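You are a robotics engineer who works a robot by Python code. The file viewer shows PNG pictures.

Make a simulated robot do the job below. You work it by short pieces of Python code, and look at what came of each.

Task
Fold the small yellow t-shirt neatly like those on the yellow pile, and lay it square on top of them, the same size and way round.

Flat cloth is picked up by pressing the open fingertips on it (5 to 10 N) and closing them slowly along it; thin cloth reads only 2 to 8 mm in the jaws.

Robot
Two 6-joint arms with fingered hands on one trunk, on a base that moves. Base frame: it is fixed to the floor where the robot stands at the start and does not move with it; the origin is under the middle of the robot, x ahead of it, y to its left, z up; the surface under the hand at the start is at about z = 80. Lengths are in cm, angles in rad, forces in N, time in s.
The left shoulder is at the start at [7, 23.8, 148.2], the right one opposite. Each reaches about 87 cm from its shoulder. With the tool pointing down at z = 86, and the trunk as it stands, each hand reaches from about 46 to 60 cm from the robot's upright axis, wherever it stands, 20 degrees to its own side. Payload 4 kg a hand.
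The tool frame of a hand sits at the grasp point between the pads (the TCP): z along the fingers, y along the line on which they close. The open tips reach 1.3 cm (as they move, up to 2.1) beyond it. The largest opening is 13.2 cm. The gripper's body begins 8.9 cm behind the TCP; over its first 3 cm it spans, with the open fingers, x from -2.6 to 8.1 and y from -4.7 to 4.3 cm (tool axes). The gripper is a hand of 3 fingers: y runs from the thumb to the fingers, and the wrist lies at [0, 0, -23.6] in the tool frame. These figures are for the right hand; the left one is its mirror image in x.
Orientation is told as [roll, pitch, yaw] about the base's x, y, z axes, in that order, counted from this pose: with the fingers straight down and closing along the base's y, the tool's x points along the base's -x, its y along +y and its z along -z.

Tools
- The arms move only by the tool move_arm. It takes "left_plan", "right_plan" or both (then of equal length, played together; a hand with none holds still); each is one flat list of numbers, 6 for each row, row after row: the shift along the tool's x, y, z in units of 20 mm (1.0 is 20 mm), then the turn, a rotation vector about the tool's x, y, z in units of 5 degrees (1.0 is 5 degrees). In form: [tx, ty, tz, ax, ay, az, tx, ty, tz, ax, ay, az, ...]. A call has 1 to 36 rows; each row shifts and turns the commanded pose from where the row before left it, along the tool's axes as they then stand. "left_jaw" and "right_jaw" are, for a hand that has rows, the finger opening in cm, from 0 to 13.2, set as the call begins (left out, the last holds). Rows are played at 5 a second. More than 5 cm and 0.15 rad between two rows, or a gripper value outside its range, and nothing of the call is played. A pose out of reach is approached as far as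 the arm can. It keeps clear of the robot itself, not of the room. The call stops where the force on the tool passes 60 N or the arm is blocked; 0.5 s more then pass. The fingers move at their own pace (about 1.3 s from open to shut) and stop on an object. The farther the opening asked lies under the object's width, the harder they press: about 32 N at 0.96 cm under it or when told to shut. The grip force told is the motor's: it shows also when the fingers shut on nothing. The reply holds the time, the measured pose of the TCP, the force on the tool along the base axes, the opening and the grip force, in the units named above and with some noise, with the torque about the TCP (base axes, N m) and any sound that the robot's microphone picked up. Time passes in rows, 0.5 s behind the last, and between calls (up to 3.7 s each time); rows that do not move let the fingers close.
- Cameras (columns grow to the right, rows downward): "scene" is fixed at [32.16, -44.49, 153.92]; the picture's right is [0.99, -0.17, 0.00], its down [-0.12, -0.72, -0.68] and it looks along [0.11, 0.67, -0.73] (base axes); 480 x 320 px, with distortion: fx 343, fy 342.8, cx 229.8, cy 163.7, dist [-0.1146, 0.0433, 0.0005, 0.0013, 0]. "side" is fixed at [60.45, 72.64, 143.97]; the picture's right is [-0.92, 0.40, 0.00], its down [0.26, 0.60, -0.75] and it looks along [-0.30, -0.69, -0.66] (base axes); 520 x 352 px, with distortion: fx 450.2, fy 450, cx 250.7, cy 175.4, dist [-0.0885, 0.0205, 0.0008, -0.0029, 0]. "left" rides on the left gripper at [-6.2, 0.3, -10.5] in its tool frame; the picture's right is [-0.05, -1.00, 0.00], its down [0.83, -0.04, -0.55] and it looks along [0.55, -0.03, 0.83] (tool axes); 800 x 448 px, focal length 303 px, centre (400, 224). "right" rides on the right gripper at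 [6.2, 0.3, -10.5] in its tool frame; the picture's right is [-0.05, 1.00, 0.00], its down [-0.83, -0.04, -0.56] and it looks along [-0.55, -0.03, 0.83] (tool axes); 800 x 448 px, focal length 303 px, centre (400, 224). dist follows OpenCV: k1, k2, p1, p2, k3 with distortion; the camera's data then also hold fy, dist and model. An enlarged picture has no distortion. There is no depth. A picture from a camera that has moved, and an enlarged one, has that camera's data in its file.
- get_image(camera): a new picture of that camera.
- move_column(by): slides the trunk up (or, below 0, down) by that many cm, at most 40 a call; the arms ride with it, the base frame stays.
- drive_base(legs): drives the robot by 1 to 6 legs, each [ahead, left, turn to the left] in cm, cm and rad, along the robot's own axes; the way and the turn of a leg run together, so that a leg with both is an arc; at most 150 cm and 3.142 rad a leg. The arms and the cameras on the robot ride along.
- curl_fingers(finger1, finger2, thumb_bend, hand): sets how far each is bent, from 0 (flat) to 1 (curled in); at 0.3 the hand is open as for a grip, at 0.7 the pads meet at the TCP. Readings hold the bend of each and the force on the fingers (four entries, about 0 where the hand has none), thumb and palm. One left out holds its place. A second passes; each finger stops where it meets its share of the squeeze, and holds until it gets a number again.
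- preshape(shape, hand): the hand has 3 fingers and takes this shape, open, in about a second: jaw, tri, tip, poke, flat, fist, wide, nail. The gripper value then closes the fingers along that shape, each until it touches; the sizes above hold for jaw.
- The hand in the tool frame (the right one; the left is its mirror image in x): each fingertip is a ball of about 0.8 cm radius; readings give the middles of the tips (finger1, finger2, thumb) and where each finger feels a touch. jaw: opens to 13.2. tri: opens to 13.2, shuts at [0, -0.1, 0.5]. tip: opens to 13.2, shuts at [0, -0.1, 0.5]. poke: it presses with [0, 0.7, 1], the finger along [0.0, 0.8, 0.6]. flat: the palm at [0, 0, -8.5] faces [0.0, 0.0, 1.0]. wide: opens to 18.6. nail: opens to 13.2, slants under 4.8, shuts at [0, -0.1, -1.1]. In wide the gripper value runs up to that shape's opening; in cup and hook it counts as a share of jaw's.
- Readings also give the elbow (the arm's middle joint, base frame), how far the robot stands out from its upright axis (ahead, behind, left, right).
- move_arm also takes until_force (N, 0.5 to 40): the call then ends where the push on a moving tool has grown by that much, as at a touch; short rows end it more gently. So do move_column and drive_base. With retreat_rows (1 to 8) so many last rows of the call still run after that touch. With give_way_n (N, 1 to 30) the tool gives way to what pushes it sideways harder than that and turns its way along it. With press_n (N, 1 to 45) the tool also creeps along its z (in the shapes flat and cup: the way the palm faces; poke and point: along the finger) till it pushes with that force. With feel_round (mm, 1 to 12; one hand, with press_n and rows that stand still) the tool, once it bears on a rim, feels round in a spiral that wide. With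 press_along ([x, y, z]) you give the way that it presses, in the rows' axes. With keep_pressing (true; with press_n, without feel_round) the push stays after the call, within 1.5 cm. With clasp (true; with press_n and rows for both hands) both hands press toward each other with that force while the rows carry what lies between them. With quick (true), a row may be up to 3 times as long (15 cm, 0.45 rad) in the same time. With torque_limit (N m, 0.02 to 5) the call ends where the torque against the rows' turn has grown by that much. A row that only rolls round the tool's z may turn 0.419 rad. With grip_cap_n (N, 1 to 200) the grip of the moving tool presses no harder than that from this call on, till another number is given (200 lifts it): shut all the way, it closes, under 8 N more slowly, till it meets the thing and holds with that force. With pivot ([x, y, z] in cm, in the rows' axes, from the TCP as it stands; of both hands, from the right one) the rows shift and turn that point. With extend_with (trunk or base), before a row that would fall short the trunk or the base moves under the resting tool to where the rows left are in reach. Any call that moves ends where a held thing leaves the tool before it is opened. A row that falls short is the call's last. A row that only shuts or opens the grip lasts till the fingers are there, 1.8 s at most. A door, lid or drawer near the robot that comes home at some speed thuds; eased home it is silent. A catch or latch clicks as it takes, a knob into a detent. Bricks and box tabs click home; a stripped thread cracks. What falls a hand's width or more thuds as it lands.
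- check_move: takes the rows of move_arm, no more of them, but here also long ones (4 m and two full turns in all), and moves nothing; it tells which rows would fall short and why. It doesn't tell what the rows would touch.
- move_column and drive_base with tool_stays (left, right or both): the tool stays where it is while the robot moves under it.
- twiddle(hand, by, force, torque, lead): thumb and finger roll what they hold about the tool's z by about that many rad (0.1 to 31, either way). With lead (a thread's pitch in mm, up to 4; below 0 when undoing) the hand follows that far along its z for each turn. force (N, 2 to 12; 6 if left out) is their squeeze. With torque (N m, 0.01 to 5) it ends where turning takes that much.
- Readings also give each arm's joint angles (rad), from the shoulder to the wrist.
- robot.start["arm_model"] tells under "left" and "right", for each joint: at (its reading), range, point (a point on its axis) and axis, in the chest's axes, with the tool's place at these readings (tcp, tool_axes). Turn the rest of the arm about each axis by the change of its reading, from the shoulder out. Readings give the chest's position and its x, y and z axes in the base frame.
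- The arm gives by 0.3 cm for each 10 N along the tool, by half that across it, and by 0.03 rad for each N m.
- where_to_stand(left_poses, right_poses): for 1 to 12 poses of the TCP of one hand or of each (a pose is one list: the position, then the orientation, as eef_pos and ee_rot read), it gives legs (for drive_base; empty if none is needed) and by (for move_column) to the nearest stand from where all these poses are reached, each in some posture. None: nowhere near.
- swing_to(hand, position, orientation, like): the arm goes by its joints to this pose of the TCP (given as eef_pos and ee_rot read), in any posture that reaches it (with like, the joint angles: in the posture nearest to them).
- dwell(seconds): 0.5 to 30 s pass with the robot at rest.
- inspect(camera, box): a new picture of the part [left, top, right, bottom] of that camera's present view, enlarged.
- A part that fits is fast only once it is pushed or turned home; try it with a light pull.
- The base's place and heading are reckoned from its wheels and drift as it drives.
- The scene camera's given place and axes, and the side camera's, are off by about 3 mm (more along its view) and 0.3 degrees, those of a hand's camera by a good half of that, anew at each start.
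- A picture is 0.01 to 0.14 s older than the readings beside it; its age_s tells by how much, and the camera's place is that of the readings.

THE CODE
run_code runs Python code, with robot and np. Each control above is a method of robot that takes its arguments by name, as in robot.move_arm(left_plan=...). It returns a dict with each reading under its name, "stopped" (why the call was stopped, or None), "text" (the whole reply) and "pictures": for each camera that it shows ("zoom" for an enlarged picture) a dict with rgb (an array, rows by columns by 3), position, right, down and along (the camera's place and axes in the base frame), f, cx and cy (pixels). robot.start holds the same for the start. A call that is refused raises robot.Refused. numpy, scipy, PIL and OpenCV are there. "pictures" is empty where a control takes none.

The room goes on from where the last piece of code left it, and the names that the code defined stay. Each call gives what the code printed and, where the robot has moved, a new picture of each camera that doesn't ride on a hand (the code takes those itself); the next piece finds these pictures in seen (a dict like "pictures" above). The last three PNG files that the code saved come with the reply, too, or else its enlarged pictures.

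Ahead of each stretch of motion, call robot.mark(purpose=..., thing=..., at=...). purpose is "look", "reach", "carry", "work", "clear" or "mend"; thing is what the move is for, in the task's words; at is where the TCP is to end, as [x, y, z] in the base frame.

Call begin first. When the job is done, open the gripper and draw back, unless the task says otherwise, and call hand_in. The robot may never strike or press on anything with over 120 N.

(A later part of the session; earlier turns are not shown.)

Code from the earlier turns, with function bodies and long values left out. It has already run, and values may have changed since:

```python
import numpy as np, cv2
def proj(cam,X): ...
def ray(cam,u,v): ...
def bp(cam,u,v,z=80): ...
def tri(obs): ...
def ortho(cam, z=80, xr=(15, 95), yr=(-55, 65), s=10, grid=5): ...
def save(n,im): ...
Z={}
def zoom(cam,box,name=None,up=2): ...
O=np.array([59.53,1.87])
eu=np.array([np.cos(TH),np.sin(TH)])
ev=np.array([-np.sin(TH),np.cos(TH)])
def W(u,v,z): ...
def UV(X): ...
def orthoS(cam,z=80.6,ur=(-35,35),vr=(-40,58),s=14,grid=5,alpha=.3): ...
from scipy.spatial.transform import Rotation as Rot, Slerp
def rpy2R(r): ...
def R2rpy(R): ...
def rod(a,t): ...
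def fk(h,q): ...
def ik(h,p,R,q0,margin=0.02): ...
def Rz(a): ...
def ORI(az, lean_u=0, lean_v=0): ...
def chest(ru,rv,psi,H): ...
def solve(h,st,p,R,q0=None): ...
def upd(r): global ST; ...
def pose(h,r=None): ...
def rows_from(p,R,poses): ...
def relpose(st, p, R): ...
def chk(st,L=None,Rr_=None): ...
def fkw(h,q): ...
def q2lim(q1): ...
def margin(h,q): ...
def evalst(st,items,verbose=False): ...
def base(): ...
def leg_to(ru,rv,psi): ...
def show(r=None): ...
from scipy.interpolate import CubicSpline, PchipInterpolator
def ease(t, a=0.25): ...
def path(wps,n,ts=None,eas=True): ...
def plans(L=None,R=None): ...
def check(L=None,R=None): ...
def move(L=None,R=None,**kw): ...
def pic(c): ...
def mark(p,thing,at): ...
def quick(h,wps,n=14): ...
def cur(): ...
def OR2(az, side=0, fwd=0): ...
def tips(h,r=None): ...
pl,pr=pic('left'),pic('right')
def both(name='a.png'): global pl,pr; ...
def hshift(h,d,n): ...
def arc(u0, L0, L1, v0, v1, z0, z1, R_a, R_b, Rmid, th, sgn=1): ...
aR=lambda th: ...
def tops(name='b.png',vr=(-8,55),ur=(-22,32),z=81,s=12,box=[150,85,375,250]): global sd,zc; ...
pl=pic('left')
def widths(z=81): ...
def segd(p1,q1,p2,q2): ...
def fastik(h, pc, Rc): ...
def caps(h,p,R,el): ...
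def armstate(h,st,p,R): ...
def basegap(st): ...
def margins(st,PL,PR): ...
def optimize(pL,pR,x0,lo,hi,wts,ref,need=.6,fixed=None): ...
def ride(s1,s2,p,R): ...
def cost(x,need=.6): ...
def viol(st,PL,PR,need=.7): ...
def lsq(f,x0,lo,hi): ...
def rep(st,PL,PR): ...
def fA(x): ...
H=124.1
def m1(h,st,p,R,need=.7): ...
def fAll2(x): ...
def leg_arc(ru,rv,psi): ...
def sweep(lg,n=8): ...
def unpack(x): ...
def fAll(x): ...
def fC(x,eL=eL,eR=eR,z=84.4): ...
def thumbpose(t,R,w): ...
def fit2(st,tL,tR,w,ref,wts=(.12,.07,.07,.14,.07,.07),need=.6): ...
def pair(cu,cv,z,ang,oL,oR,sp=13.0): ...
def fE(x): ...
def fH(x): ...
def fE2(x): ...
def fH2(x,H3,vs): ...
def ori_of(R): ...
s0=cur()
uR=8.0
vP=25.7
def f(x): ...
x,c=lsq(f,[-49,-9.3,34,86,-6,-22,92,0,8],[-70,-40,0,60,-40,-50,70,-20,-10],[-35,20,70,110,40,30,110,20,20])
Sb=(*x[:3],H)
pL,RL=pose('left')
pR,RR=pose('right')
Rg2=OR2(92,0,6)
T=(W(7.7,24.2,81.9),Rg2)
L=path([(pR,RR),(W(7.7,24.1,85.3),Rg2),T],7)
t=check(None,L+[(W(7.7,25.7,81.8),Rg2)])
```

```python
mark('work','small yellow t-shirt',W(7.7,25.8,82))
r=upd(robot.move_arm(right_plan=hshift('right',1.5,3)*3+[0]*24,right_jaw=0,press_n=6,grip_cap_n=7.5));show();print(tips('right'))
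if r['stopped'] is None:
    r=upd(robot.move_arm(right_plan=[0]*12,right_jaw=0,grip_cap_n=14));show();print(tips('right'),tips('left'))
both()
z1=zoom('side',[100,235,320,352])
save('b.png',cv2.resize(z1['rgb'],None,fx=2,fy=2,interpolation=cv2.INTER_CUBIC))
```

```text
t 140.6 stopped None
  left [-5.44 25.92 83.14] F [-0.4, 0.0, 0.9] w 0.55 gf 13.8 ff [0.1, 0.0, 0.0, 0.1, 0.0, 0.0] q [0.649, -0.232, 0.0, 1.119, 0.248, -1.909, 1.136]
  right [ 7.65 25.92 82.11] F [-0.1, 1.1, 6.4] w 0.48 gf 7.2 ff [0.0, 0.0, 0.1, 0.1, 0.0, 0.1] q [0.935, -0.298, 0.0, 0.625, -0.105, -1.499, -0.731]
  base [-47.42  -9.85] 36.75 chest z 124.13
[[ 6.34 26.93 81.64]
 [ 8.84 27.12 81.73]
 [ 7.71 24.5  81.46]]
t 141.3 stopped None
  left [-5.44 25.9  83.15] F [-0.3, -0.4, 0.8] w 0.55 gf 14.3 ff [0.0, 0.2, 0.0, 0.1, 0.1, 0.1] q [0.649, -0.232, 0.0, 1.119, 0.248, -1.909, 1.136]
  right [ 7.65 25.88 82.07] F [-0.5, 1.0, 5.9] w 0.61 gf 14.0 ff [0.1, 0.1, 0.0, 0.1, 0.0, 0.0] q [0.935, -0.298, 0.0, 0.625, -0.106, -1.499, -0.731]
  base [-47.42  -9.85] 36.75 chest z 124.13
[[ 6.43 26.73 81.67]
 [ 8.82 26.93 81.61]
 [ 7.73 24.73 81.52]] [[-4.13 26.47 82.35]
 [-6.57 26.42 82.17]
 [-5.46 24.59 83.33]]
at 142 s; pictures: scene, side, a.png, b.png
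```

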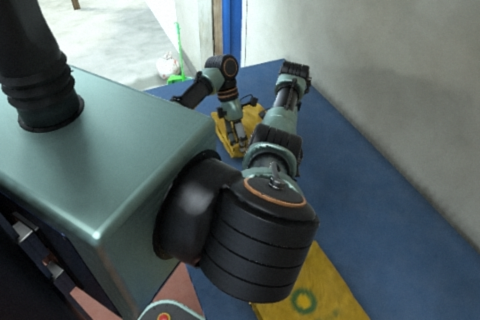

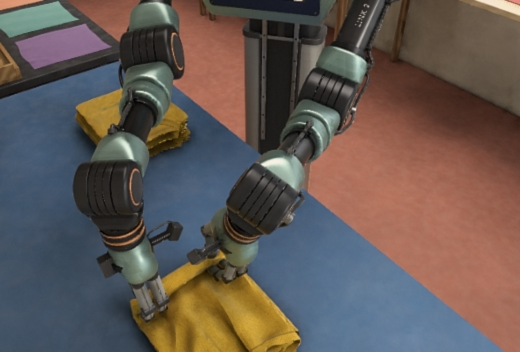

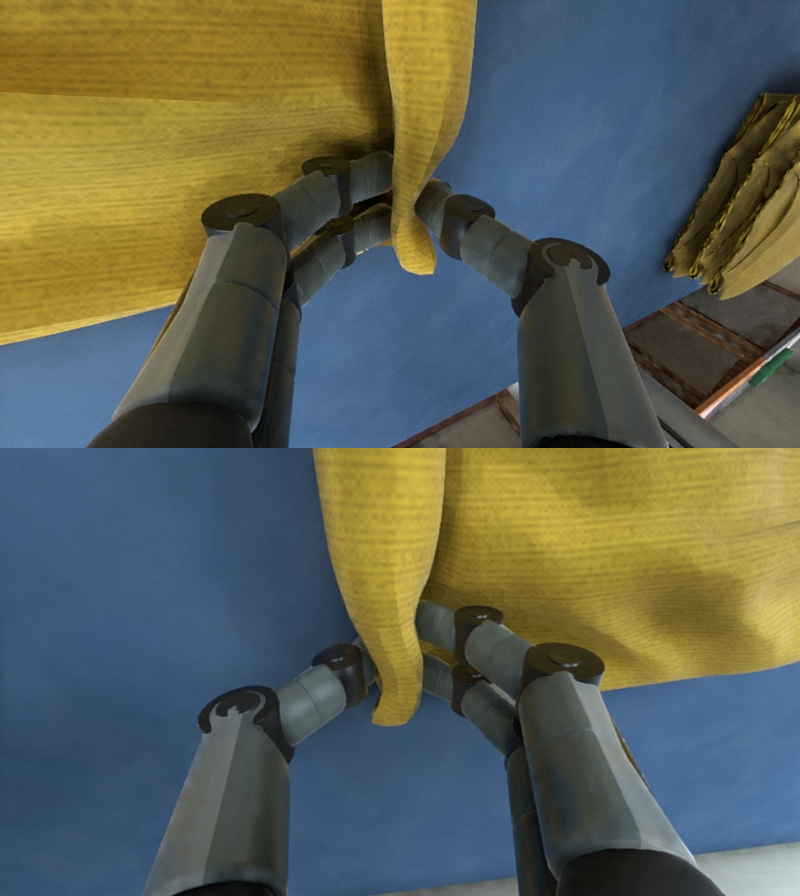

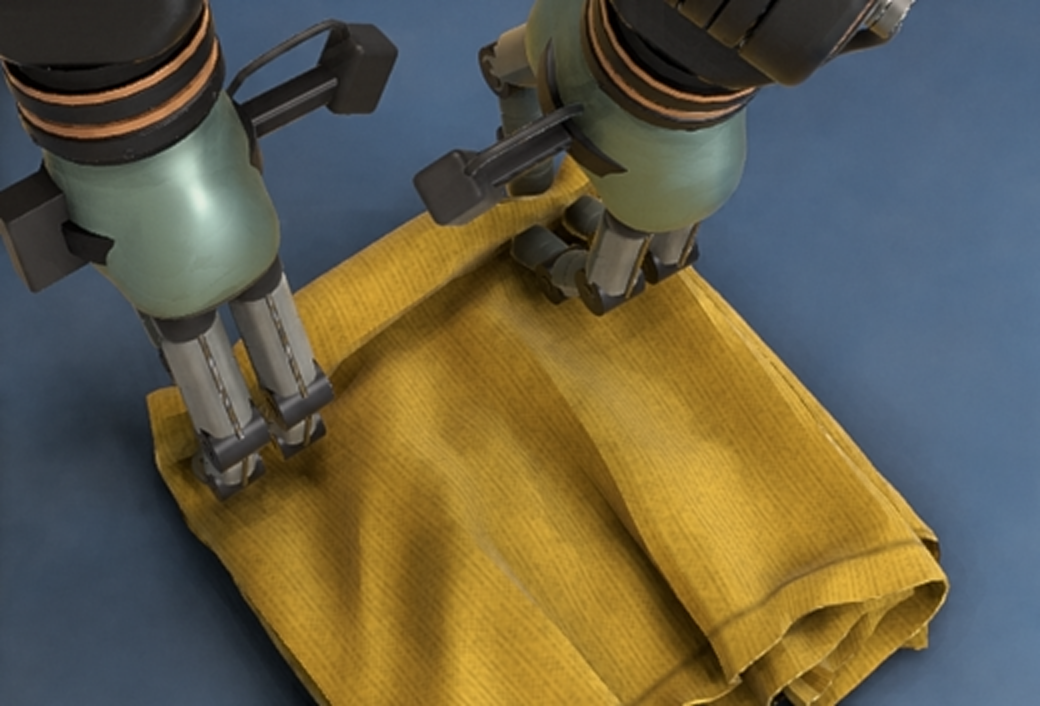

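```python
mark('carry','small yellow t-shirt',W(1.1,25.9,104))
upd(robot.move_column(by=11));show()
both()
z1=zoom('side',[90,172,330,352]);z2=zoom('scene',[185,70,305,170])
save('b.png',np.hstack([cv2.resize(z1['rgb'],(933,700),interpolation=cv2.INTER_CUBIC),cv2.resize(z2['rgb'],(840,700),interpolation=cv2.INTER_CUBIC)]))
```

```text
t 143.9 stopped None
  left [-5.38 25.94 94.06] F [-0.5, 0.2, 0.1] w 0.55 gf 14.2 ff [0.1, 0.1, 0.1, 0.1, 0.1, 0.0] q [0.648, -0.232, 0.0, 1.124, 0.246, -1.913, 1.136]
  right [ 7.72 25.8  92.71] F [-0.1, -0.1, -0.2] w 0.55 gf 14.1 ff [0.1, 0.0, 0.0, 0.0, 0.0, 0.0] q [0.932, -0.298, 0.0, 0.623, -0.108, -1.497, -0.731]
  base [-47.42  -9.85] 36.75 chest z 135.09
at 144 s; pictures: scene, side, a.png, b.png
```

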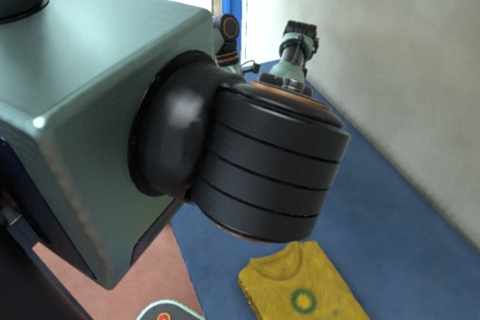

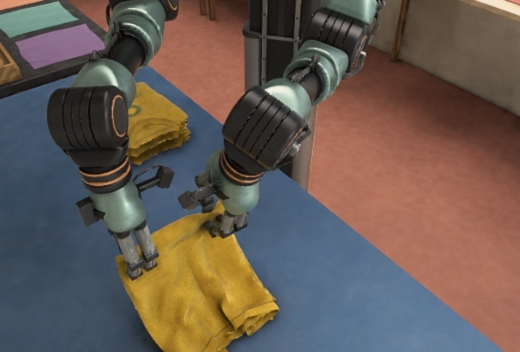

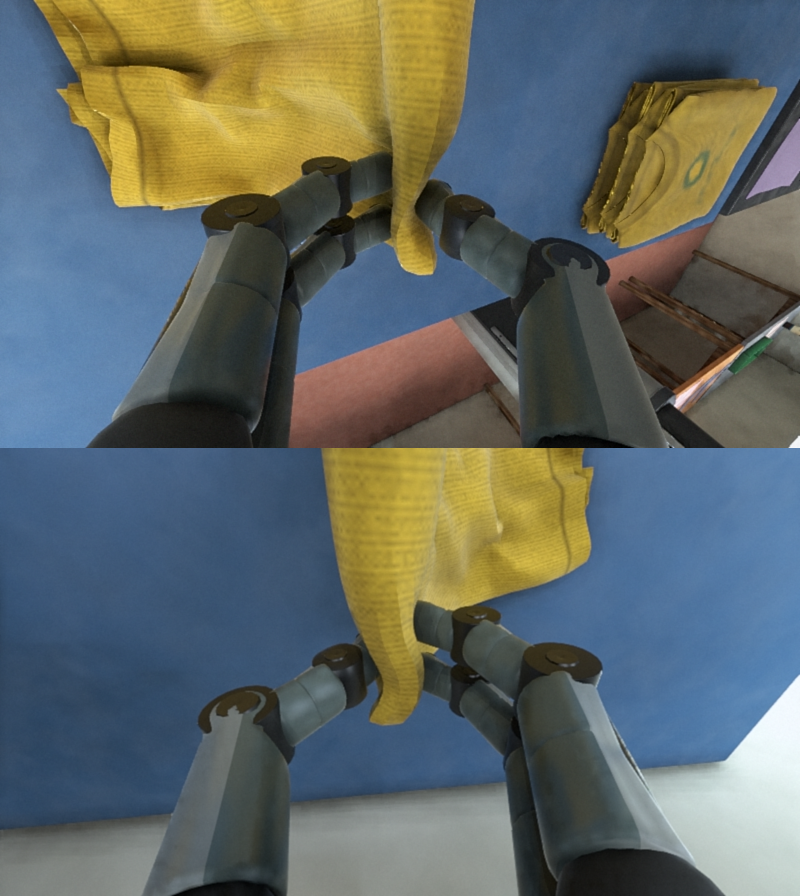

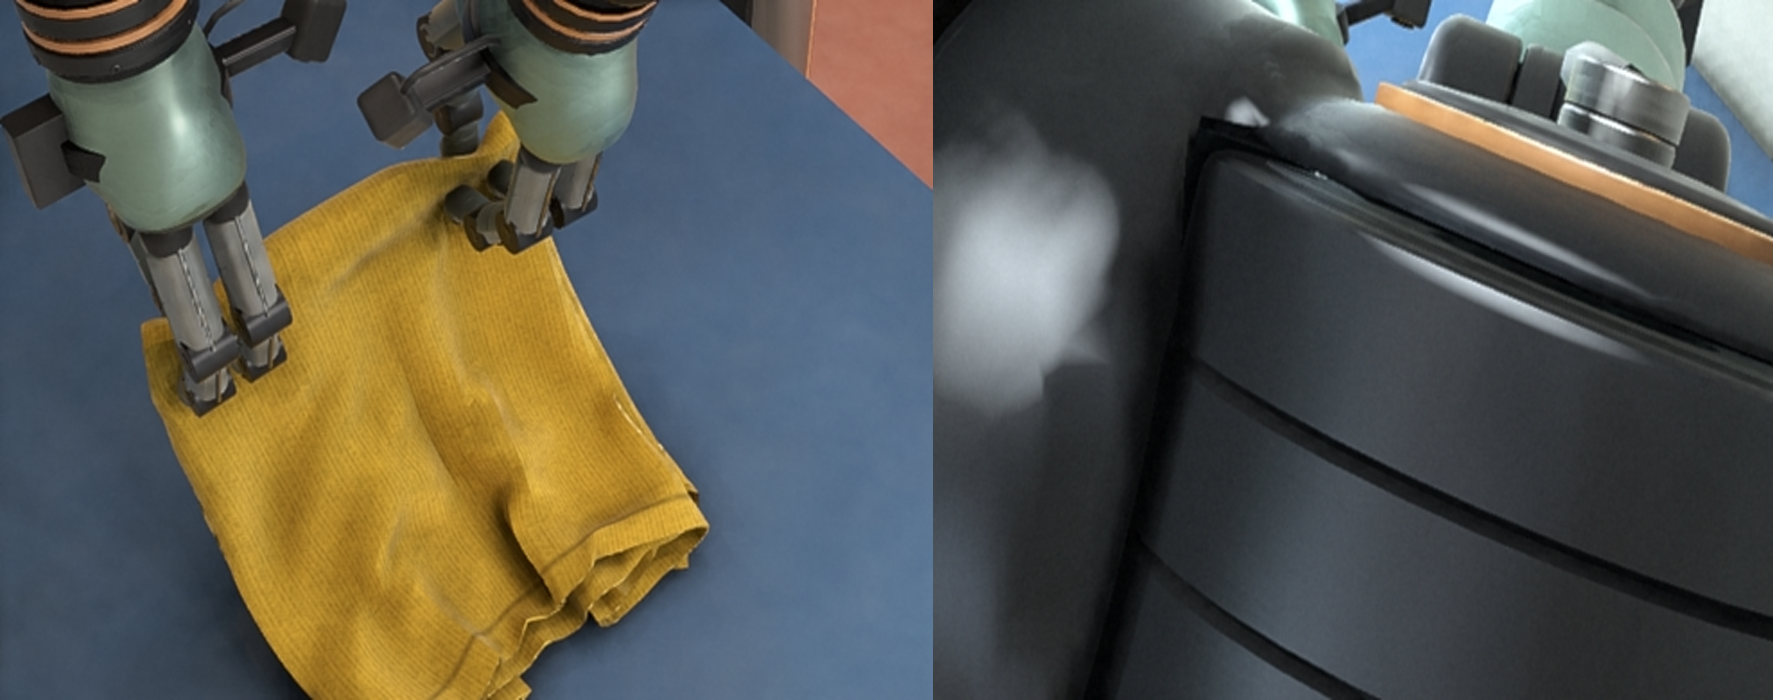

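```python
upd(robot.move_column(by=11));show()
both()
z1=zoom('side',[70,152,330,347])
save('b.png',cv2.resize(z1['rgb'],None,fx=2,fy=2,interpolation=cv2.INTER_CUBIC))
```

```text
t 146.3 stopped None
  left [ -5.42  25.88 105.06] F [-0.2, -0.3, 0.2] w 0.55 gf 14.5 ff [0.0, 0.0, 0.0, 0.1, 0.1, 0.1] q [0.644, -0.234, 0.0, 1.127, 0.244, -1.913, 1.136]
  right [  7.77  25.78 103.72] F [-0.4, 0.1, -0.1] w 0.55 gf 13.9 ff [0.1, 0.0, 0.0, 0.0, 0.0, 0.1] q [0.934, -0.297, 0.0, 0.621, -0.108, -1.497, -0.731]
  base [-47.42  -9.85] 36.75 chest z 146.11
at 147 s; pictures: scene, side, a.png, b.png
```

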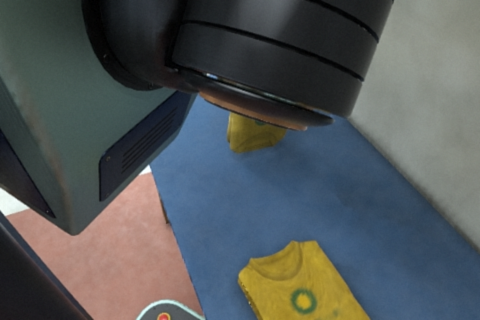

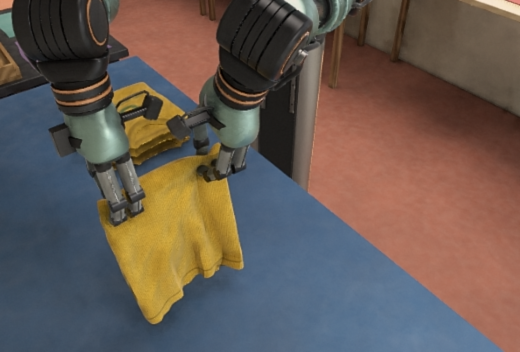

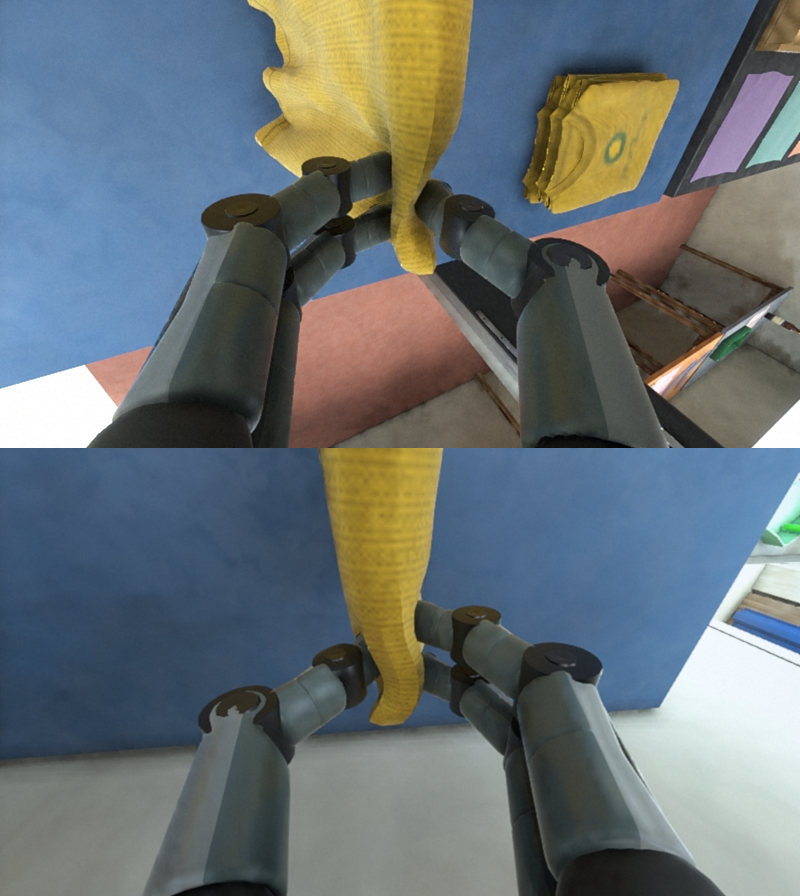

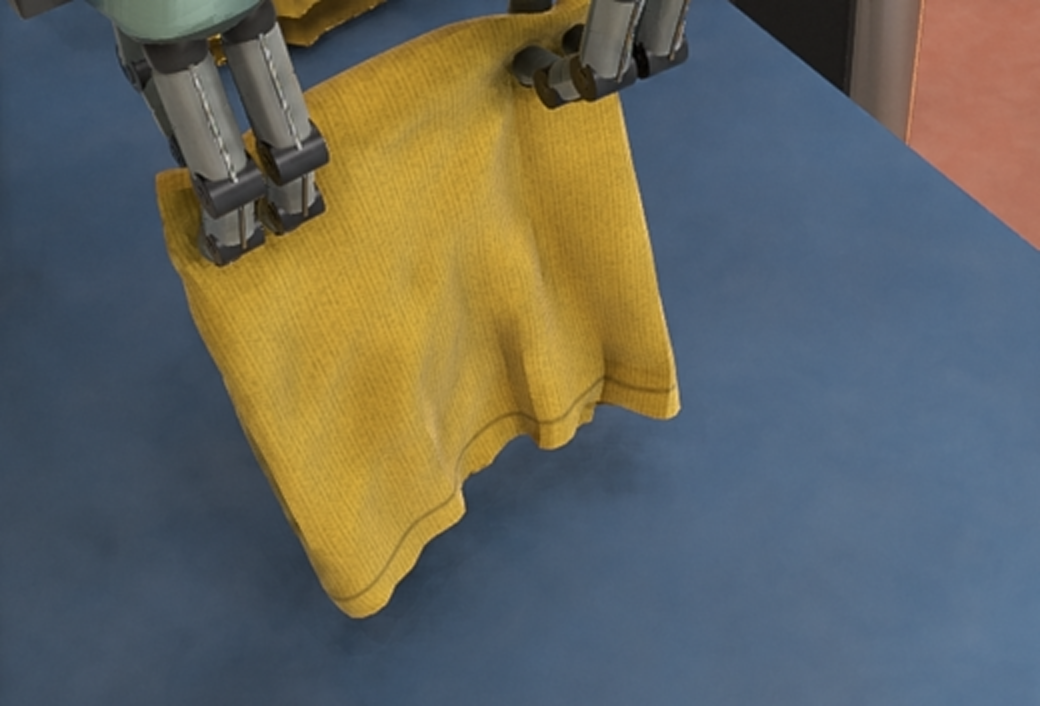

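```python
z2=zoom('scene',[215,105,295,165])
save('a.png',cv2.resize(z2['rgb'],None,fx=2.4,fy=2.4,interpolation=cv2.INTER_CUBIC))
def orthoV(cam,p0,d,sr=(-14,14),zr=(78,110),s=20,grid=2,alpha=.3):
    # vertical plane through p0 (u,v) along direction d (deg in shirt frame)
    ss=sr[0]+(np.arange(int((sr[1]-sr[0])*s))+.5)/s;zs_=zr[1]-(np.arange(int((zr[1]-zr[0])*s))+.5)/s
    Zz,S=np.meshgrid(zs_,ss,indexing='ij')
    U=p0[0]+S*np.cos(np.radians(d));V=p0[1]+S*np.sin(np.radians(d))
    XY=O+U.ravel()[:,None]*eu+V.ravel()[:,None]*ev
    uv=proj(cam,np.c_[XY,Zz.ravel()]).reshape(*U.shape,2).astype(np.float32)
    im=np.ascontiguousarray(cv2.remap(cam['rgb'],uv[...,0],uv[...,1],cv2.INTER_CUBIC));ov=im.copy()
    for x in np.arange(np.ceil(zr[0]/grid)*grid,zr[1],grid):
        r=int(round((zr[1]-x)*s));cv2.line(ov,(0,r),(im.shape[1],r),(255,255,255),1)
        for q in (im,ov): cv2.putText(q,f'{x:g}',(2,r-2),0,.45,(255,255,255),1)
    for y in np.arange(np.ceil(sr[0]/grid)*grid,sr[1],grid):
        c=int(round((y-sr[0])*s));cv2.line(ov,(c,0),(c,im.shape[0]),(255,255,255),1)
        for q in (im,ov): cv2.putText(q,f'{y:g}',(c+2,12),0,.45,(255,255,255),1)
    return cv2.addWeighted(im,1-alpha,ov,alpha,0)
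save('b.png',np.hstack([orthoV(z1,(0,28.3),0),orthoV(z2,(0,26),0)]))
save('c.png',np.hstack([orthoS(pl,z=86,ur=(-28,2),vr=(-38,-2),s=20,grid=2),orthoS(Z['side'],z=86,ur=(-28,2),vr=(-38,-2),s=20,grid=2)]))
```

```text
at 148 s; pictures: a.png, b.png, c.png
```

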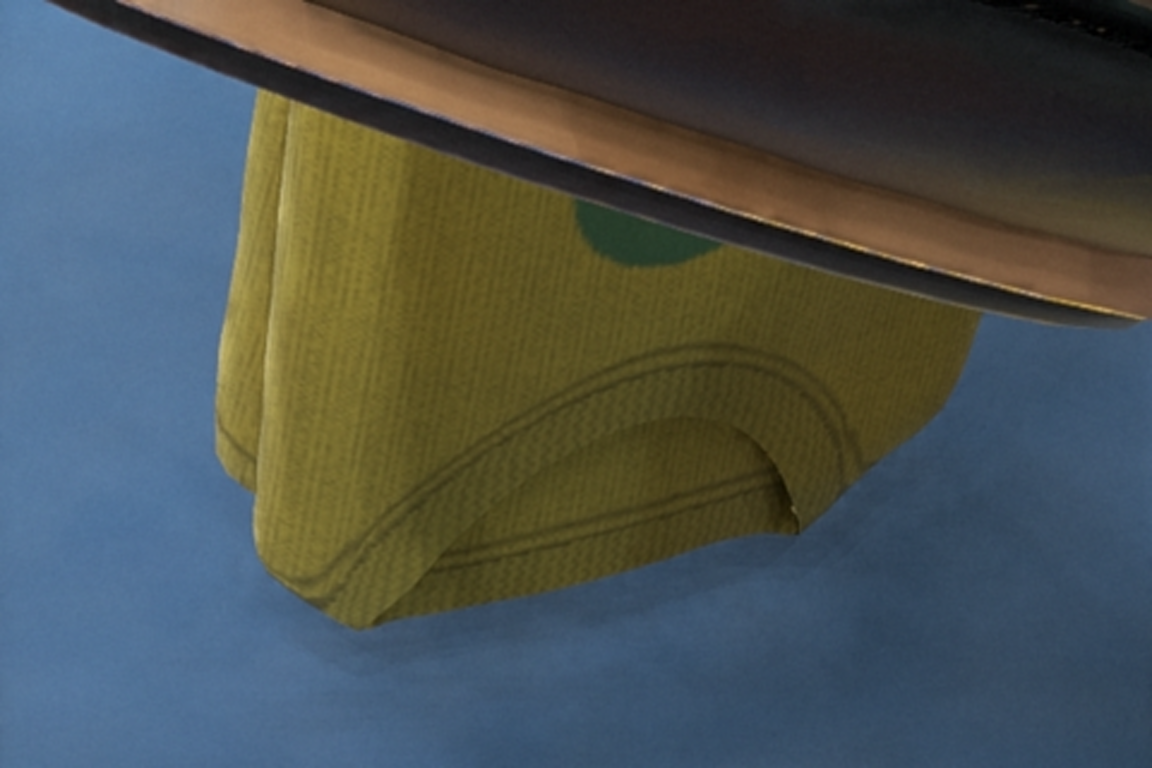

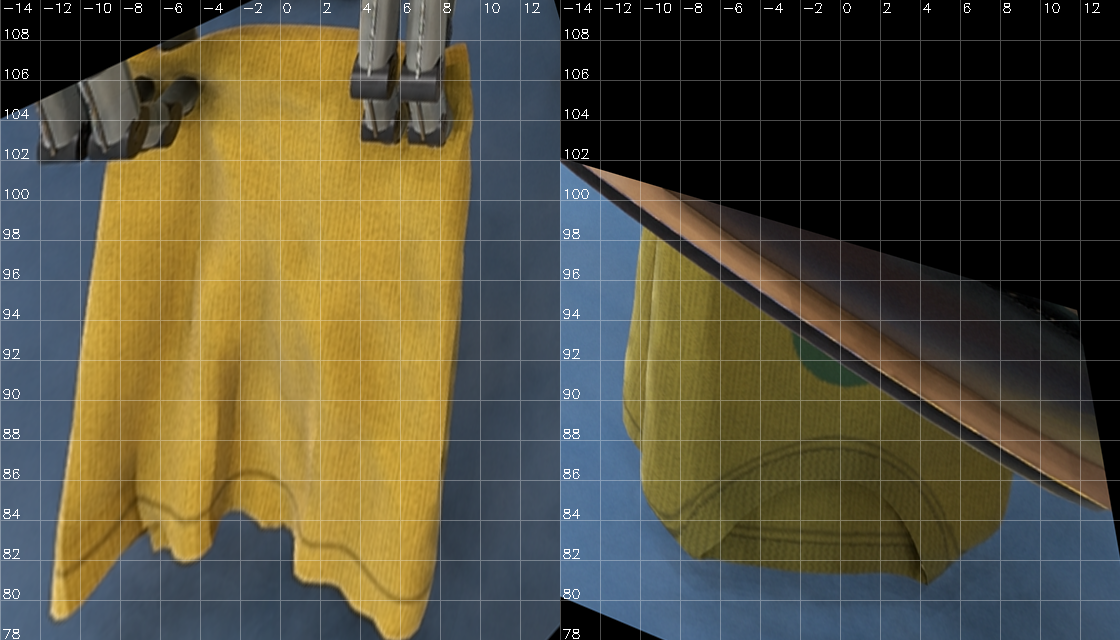

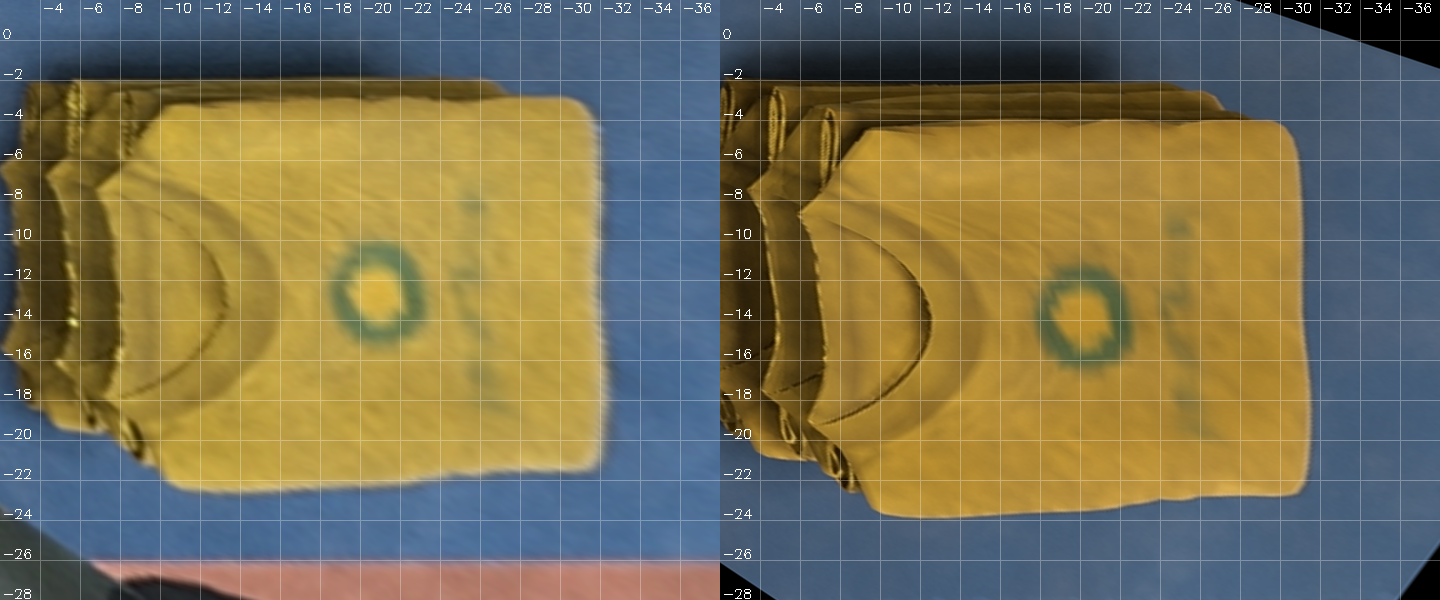

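```python
s0=cur();print(s0,ori_of(pose('left')[1]),ori_of(pose('right')[1]))
SP=13.2;ANG=181.5
uF,vF=-12.2,-29.1
def keyposes(x):
    st=(x[0],x[1],x[2],x[3])
    K3=pair(uF-.2,vF+7.7,95.0,ANG,x[4:7],x[7:10],SP)
    K4=pair(uF,vF,88.6,ANG,x[10:13],x[13:16],SP)
    K5=pair(uF,vF-3.5,89.5,ANG,x[16:19],x[19:22],SP)
    return st,K3,K4,K5
def f(x):
    st,K3,K4,K5=keyposes(x)
    out=viol(st,*K3,need=1.0)+viol(st,*K4,need=1.0)+viol(st,*K5,need=.7)
    for i,(wa,ws,wf,f0) in zip((4,7,10,13,16,19),[(.05,.08,.02,-15)]*2+[(.1,.15,.03,-35)]*2+[(.03,.05,.02,-35)]*2):
        out+=[wa*(x[i]-90),ws*x[i+1],wf*(x[i+2]-f0)]
    out+=list(.02*(x[4:10]-x[10:16]))+list(.03*(x[16:22]-x[10:16]))
    out+=[.05*(x[3]-137)]
    return out
lo=[-70,-10,-90,126,*[50,-40,-60]*6];hi=[-35,50,-20,139.5,*[130,40,40]*6]
res=[]
for x0 in ([-49.1,16.8,-54.8,137,89.9,-6.1,-9.4,93.6,5.8,-45.7,87.6,.4,-2.4,85.3,7.4,-29.5,87.6,.4,-2.4,85.3,7.4,-29.5],
           [-45,24,-65,135,90,-6,-20,93.6,5.8,-45.7,87.6,.4,-15,85.3,7.4,-40,87.6,.4,-10,85.3,7.4,-35],
           [-55,5,-40,135,90,-6,-5,93.6,5.8,-45.7,87.6,.4,-5,85.3,7.4,-40,87.6,.4,-5,85.3,7.4,-35]):
    x,c=lsq(f,x0,lo,hi);res.append((c,x));print(round(c,2),np.round(x,1))
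xF=min(res,key=lambda r:r[0])[1]
st,K3,K4,K5=keyposes(xF)
for K in (K3,K4,K5): rep(st,*K)
```

```text
(np.float64(-47.420172976246654), np.float64(-9.852197465684808), np.float64(36.7483986329732), 146.11) [ 88.   -5.  -24.8] [92.2  0.   5.8]
2.81 [-56.6   8.6 -43.5 136.3  90.7  -3.   -7.2  92.5  -1.7 -49.9  89.   -0.8
   0.5  87.6   1.9 -34.   89.    2.4   5.8  86.9   2.1 -30.3]
3.93 [-49.7  16.1 -52.8 137.6  84.2  -4.7 -15.5  88.5   0.7 -45.9  87.   -2.
   1.9  85.2   3.8 -26.4  85.    3.    6.8  82.8   5.7 -24.2]
2.78 [-57.1   7.5 -43.3 135.4  89.7  -2.4   1.   94.2   1.  -53.4  88.4  -1.1
  -2.   87.8   1.9 -36.   84.6   3.3   2.4  87.5   1.9 -31.9]
    [-57.1   7.5 -43.3 135.4] {'lq2': 1.0, 'lq6': 1.0, 'rq2': 1.0, 'rq4': 1.0, 'rq6': 1.0} [(array([ 0.59, -0.2 ,  1.31, -0.13, -1.92, -0.73]), array([-26.,   2., 111.])), (array([ 0.86, -0.27,  0.52,  0.61, -1.92,  1.03]), array([-44., -26., 117.]))]
    [-57.1   7.5 -43.3 135.4] {'lq4': 1.0, 'rq4': 1.0, 'gap': 1.0} [(array([ 0.91, -0.25,  0.52, -0.16, -1.49, -0.6 ]), array([-22.,  -4., 119.])), (array([ 0.84, -0.21,  0.52,  0.4 , -1.69,  1.  ]), array([-45., -27., 117.]))]
    [-57.1   7.5 -43.3 135.4] {'lq2': 0.7, 'lq4': 0.7, 'rq4': 0.7, 'gap': 0.7} [(array([ 0.94, -0.29,  0.49, -0.19, -1.38, -0.62]), array([-23.,  -5., 120.])), (array([ 0.89, -0.18,  0.49,  0.37, -1.68,  0.99]), array([-45., -28., 118.]))]
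at 148 s; pictures: none, as the robot has not moved
```

```python
uF,vF=-12.2,-29.6
def keyposes(x,dv=8.2,dz=8.4):
    st=(x[0],x[1],x[2],x[3])
    K3=pair(uF-.2,vF+dv,88.6+dz,ANG,x[4:7],x[7:10],SP)
    K4=pair(uF,vF,88.6,ANG,x[10:13],x[13:16],SP)
    K5=pair(uF,vF-3.0,89.7,ANG,x[16:19],x[19:22],SP)
    return st,K3,K4,K5
def f(x):
    st,K3,K4,K5=keyposes(x)
    out=viol(st,*K3,need=.8)+viol(st,*K4,need=1.0)+viol(st,*K5,need=.5)
    for i,(wa,ws,wf,f0) in zip((4,7,10,13,16,19),[(.07,.1,.02,-15)]*2+[(.12,.15,.03,-35)]*2+[(.03,.05,.02,-35)]*2):
        out+=[wa*(x[i]-90),ws*x[i+1],wf*(x[i+2]-f0)]
    out+=list(.02*(x[4:10]-x[10:16]))+list(.03*(x[16:22]-x[10:16]))
    return out
lo=[-70,-10,-90,126,*[50,-40,-60]*6];hi=[-35,50,-20,139.0,*[130,40,40]*6]
res=[]
for x0 in (xF,[-52,13,-50,138,89.9,-6.1,-9.4,93.6,5.8,-45.7,87.6,.4,-2.4,85.3,7.4,-29.5,87.6,.4,-2.4,85.3,7.4,-29.5],
           [-55,9,-45,138.5,90,-6,-5,93.6,2,-50,87.6,.4,-5,88,3,-35,87.6,.4,3,87,3,-30]):
    x=np.array(x0,float)
    for k in range(2): x,c=lsq(f,x,lo,hi)
    res.append((c,x));print(round(c,2),np.round(x,1))
xF=min(res,key=lambda r:r[0])[1]
st,K3,K4,K5=keyposes(xF)
for K in (K3,K4,K5): rep(st,*K)
S4=st
```

```text
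2.75 [-59.7   2.  -38.4 136.8  89.9  -0.3   2.2  92.8  -1.7 -60.   89.5  -0.2
  -2.7  88.8   1.2 -39.6  89.3   3.    0.3  88.8   0.8 -37.3]
2.89 [-59.1   5.2 -40.4 136.3  90.   -0.5  -0.1  93.   -2.  -54.1  89.4  -0.4
   1.   88.5   1.7 -35.   89.5   2.8   4.2  88.2   1.4 -32.5]
2.76 [-59.7   2.6 -38.6 136.4  89.9  -0.4   2.6  92.6  -1.6 -59.1  89.5  -0.1
  -2.   88.9   1.2 -39.1  89.4   3.    1.1  88.8   0.8 -36.8]
    [-59.7   2.  -38.4 136.8] {'lq2': 0.8, 'lq6': 0.8, 'rq2': 0.8, 'rq4': 0.9, 'rq6': 1.2} [(array([ 0.55, -0.19,  1.4 , -0.14, -1.93, -0.83]), array([-28.,  -0., 112.])), (array([ 0.83, -0.27,  0.51,  0.72, -1.91,  1.11]), array([-44., -30., 118.]))]
    [-59.7   2.  -38.4 136.8] {'lq4': 1.0, 'rq4': 1.0, 'gap': 1.0} [(array([ 0.89, -0.26,  0.52, -0.19, -1.47, -0.65]), array([-24.,  -6., 120.])), (array([ 0.8 , -0.2 ,  0.52,  0.47, -1.66,  1.04]), array([-46., -31., 117.]))]
    [-59.7   2.  -38.4 136.8] {'lq2': 0.5, 'lq4': 0.5, 'rq4': 0.5, 'gap': 0.5} [(array([ 0.93, -0.29,  0.47, -0.22, -1.39, -0.62]), array([-25.,  -7., 121.])), (array([ 0.86, -0.17,  0.47,  0.45, -1.67,  1.02]), array([-45., -33., 119.]))]
at 148 s; pictures: none, as the robot has not moved
```

```python
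import time
xF=res[1][1];S4,K3,K4,K5=keyposes(xF)
s0=cur()
E=[ride(S4,s0,*k) for k in K3]
def unpair(PL,PR):
    a,b=UV(PL[0]),UV(PR[0]);c=(a+b)/2;ang=np.degrees(np.arctan2(b[1]-a[1],b[0]-a[0]))
    oL=ori_of(PL[1]);oR=ori_of(PR[1]);oL[0]=(oL[0]-ang+90)%360-90;oR[0]=(oR[0]-ang+90)%360-90
    return ang,np.r_[c,oL,oR]
a0,y0=unpair(pose('left'),pose('right'));a1,y1=unpair(*E)
print(a0,np.round(y0,1));print(a1,np.round(y1,1))
N=9;angs=np.linspace(a0,a1,N+1);Y=np.linspace(y0,y1,N+1)
mk=lambda a,y:pair(y[0],y[1],y[2],a,y[3:6],y[6:9],SP)
wS=np.array([.25,.25,.4,.08,.1,.06,.08,.1,.06])
t0=time.time()
for it in range(7):
    for i in (range(1,N) if it%2==0 else range(N-1,0,-1)):
        def g(y):
            return viol(s0,*mk(angs[i],y),need=.7)+list(wS*(y-Y[i-1]))+list(wS*(y-Y[i+1]))+[.05*(y[3]-90),.05*(y[6]-90),.06*y[4],.06*y[7],2*max(0,104.6-y[2])]
        Y[i],c=lsq(g,Y[i],[-25,0,100,50,-40,-65,50,-40,-65],[20,50,112,130,40,65,130,40,65])
    if time.time()-t0>40: break
print(it,time.time()-t0)
for a,y in zip(angs,Y): print(round(a),np.round(y,1),{k:round(float(v),1) for k,v in margins(s0,*mk(a,y)).items() if v<.6})
```

```text
-0.4435263191806224 [  1.2  25.8 104.4  88.4  -5.  -24.8  92.6   0.    5.8]
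-101.30838169940769 [-11.1  29.8 106.9  90.   -0.5  -0.1  92.9  -2.  -54.1]
6 6.322851181030273
0 [  1.2  25.8 104.4  88.4  -5.  -24.8  92.6   0.    5.8] {}
-12 [  0.4  26.2 104.7  90.4  -5.  -26.5  91.4   3.    3.4] {}
-23 [ -0.5  26.4 105.   92.3  -6.8 -27.3  90.2   6.6   0.5] {}
-34 [ -1.9  26.6 105.3  94.2 -10.8 -25.3  88.1  11.6  -3.4] {}
-45 [ -4.4  26.7 105.7  90.4 -13.3  -4.7  81.8  12.7 -19.7] {}
-56 [ -5.8  27.5 105.9  89.5  -9.3  -1.3  84.    8.2 -24.6] {}
-68 [ -7.   28.1 106.1  89.7  -5.6  -0.7  86.6   4.8 -29.8] {}
-79 [ -8.3  28.6 106.3  89.8  -3.2  -0.5  88.5   2.5 -36.9] {}
-90 [ -9.8  29.2 106.6  89.9  -1.6  -0.3  90.5   0.3 -45.3] {}
-101 [-11.1  29.8 106.9  90.   -0.5  -0.1  92.9  -2.  -54.1] {}
at 148 s; pictures: none, as the robot has not moved
```

```python
fY=PchipInterpolator(np.linspace(0,1,N+1),np.c_[angs,Y])
n=26;tt=ease(np.linspace(0,1,n+1)[1:])
ps=[mk(fY(t)[0],fY(t)[1:]) for t in tt]
L=[p[0] for p in ps];R=[p[1] for p in ps]
print([round(min(margins(s0,a,b).values()),1) for a,b in ps])
t=check(L,R)
if 'every row is in reach' in t and 'short' not in t:
    mark('carry','small yellow t-shirt',W(*y1[:3]))
    r=move(L,R)
    print(ori_of(pose('left')[1]),ori_of(pose('right')[1]),np.linalg.norm(pose('left')[0]-pose('right')[0]))
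    both()
```

```text
[np.float64(0.7), np.float64(0.7), np.float64(0.7), np.float64(0.7), np.float64(0.7), np.float64(0.7), np.float64(0.7), np.float64(0.8), np.float64(0.8), np.float64(0.1), np.float64(-1.0), np.float64(0.7), np.float64(0.7), np.float64(0.7), np.float64(0.7), np.float64(0.7), np.float64(0.7), np.float64(0.7), np.float64(0.7), np.float64(0.7), np.float64(0.7), np.float64(0.7), np.float64(0.7), np.float64(0.8), np.float64(0.8), np.float64(0.8)]
left_plan 26 max step 0.99 0.23
right_plan 26 max step 1.61 0.213
every row is in reach
Traceback (most recent call last):
  File "code100", line 9, in <module>
    r=move(L,R)
  File "code15", line 26, in move
    r=upd(robot.move_arm(**plans(L,R),**kw));show();return r
          ~~~~~~~~~~~~~~^^^^^^^^^^^^^^^^^^^
Refused: row 11 steps farther than a row can; nothing moved
at 148 s; pictures: scene, side
```

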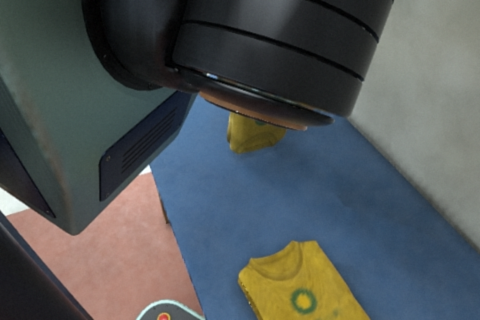

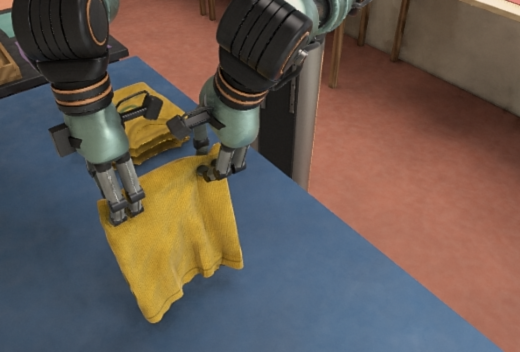

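```python
N2=20
Yf=fY(np.linspace(0,1,400))
def arcl(Yf):
    d=[]
    P_=[mk(y[0],y[1:]) for y in Yf]
    for a,b in zip(P_[:-1],P_[1:]):
        d.append(max(max(Rot.from_matrix(a[k][1].T@b[k][1]).magnitude()*20,np.linalg.norm(a[k][0]-b[k][0])) for k in (0,1)))
    s=np.r_[0,np.cumsum(d)];return s/s[-1],s[-1]
s,tot=arcl(Yf);Y2=PchipInterpolator(s,Yf)(np.linspace(0,1,N2+1))
wS2=np.r_[.16,wS*1.8]
for it in range(9):
    for i in (range(1,N2) if it%2==0 else range(N2-1,0,-1)):
        def g(y):
            return viol(s0,*mk(y[0],y[1:]),need=.8)+list(wS2*(y-Y2[i-1]))+list(wS2*(y-Y2[i+1]))+[.04*(y[4]-90),.04*(y[7]-90),.04*y[5],.04*y[8],2*max(0,104.6-y[3])]
        Y2[i],c=lsq(g,Y2[i],[-110,-25,0,100,50,-40,-65,50,-40,-65],[5,20,50,112,130,40,65,130,40,65])
print(np.round(Y2,1))
f2=PchipInterpolator(np.linspace(0,1,N2+1),Y2);Yf=f2(np.linspace(0,1,300));s,tot=arcl(Yf);f3=PchipInterpolator(s,Yf)
n=30;x=np.linspace(0,1,n+1)
vel=np.minimum(1,np.minimum(x[1:]-.5/n,1-x[1:]+.5/n)/.2);tt=np.cumsum(vel)/vel.sum()
ps=[mk(f3(t)[0],f3(t)[1:]) for t in tt]
L=[p[0] for p in ps];R=[p[1] for p in ps]
print([round(float(min(margins(s0,a,b).values())),1) for a,b in ps])
t=check(L,R)
```

```text
[[  -0.4    1.2   25.8  104.4   88.4   -5.   -24.8   92.6    0.     5.8]
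 [  -5.5    0.8   26.   104.6   89.5   -5.1  -25.8   92.     1.5    5. ]
 [ -10.4    0.5   26.1  104.7   90.3   -5.5  -26.5   91.4    3.1    3.8]
 [ -15.3    0.1   26.3  104.8   91.2   -6.2  -27.    90.9    4.6    2.6]
 [ -20.1   -0.3   26.4  104.9   92.    -7.2  -27.2   90.3    6.3    1.3]
 [ -24.8   -0.8   26.5  105.    92.8   -8.5  -27.    89.6    8.    -0.1]
 [ -29.4   -1.4   26.6  105.1   93.7  -10.1  -26.3   88.7    9.9   -1.7]
 [ -33.8   -1.9   26.8  105.2   94.5  -12.2  -24.9   87.6   12.    -4.1]
 [ -38.3   -2.4   26.9  105.3   95.3  -14.4  -22.3   86.1   14.2   -7.7]
 [ -42.7   -3.    27.   105.4   95.3  -16.1  -17.3   84.4   15.8  -13.2]
 [ -47.4   -3.8   27.1  105.5   94.   -15.6  -10.7   83.4   15.1  -19.3]
 [ -52.3   -4.5   27.1  105.6   92.6  -13.4   -5.9   83.6   13.   -22.7]
 [ -57.2   -5.2   27.3  105.7   91.6  -10.9   -3.1   84.5   10.6  -25.3]
 [ -62.2   -5.9   27.6  105.8   91.    -8.6   -1.8   85.7    8.3  -27.6]
 [ -67.4   -6.6   27.9  106.    90.7   -6.7   -0.9   86.7    6.4  -30.3]
 [ -72.9   -7.3   28.2  106.1   90.4   -5.2   -0.4   87.7    4.8  -33.4]
 [ -78.5   -8.1   28.5  106.2   90.2   -3.9   -0.2   88.6    3.3  -36.9]
 [ -84.1   -8.8   28.8  106.4   90.1   -2.9   -0.1   89.5    2.   -40.9]
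 [ -89.9   -9.6   29.2  106.5   90.1   -2.    -0.1   90.5    0.7  -45.1]
 [ -95.6  -10.4   29.5  106.7   90.    -1.2   -0.1   91.6   -0.6  -49.6]
 [-101.3  -11.1   29.8  106.9   90.    -0.5   -0.1   92.9   -2.   -54.1]]
[0.7, 0.7, 0.8, 0.8, 0.8, 0.8, 0.8, 0.8, 0.8, 0.8, 0.8, 0.8, 0.8, 0.7, 0.7, 0.7, 0.8, 0.8, 0.8, 0.8, 0.8, 0.8, 0.8, 0.8, 0.8, 0.8, 0.8, 0.8, 0.8, 0.8]
left_plan 30 max step 0.68 0.094
right_plan 30 max step 1.33 0.094
every row is in reach
at 148 s; pictures: scene, side
```

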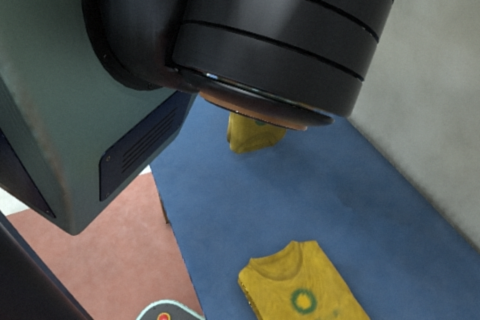

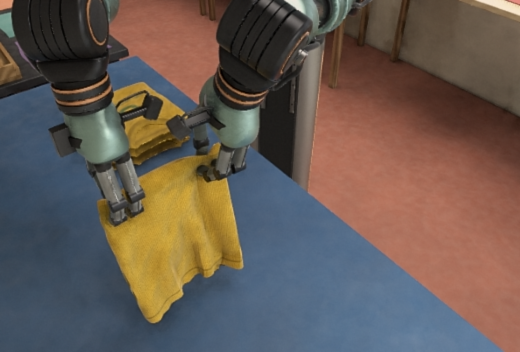

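```python
mark('carry','small yellow t-shirt',W(*y1[:3]))
r=move(L,R)
print(ori_of(pose('left')[1]),ori_of(pose('right')[1]),np.linalg.norm(pose('left')[0]-pose('right')[0]))
both()
z1=zoom('side',[140,150,400,345]);z2=zoom('scene',[140,50,300,170])
save('b.png',np.hstack([cv2.resize(z1['rgb'],(860,645),interpolation=cv2.INTER_CUBIC),cv2.resize(z2['rgb'],(860,645),interpolation=cv2.INTER_CUBIC)]))
```

```text
t 154.6 stopped None
  left [ -9.86  36.39 106.91] F [-0.9, 1.7, 0.3] w 0.5 gf 13.6 ff [0.1, 0.1, 0.0, 0.0, 0.0, 0.0] q [0.607, -0.215, 0.0, 1.328, -0.187, -1.946, -0.784]
  right [-12.61  23.29 106.88] F [0.5, 0.5, -0.8] w 0.53 gf 14.0 ff [0.0, 0.0, 0.0, 0.0, 0.0, 0.1] q [0.805, -0.283, 0.0, 0.649, 0.62, -1.974, 1.134]
  base [-47.42  -9.85] 36.75 chest z 146.11
[-11.4  -0.5  -0.2] [ -8.5  -1.8 -53.9] 13.385428644612023
at 155 s; pictures: scene, side, a.png, b.png
```

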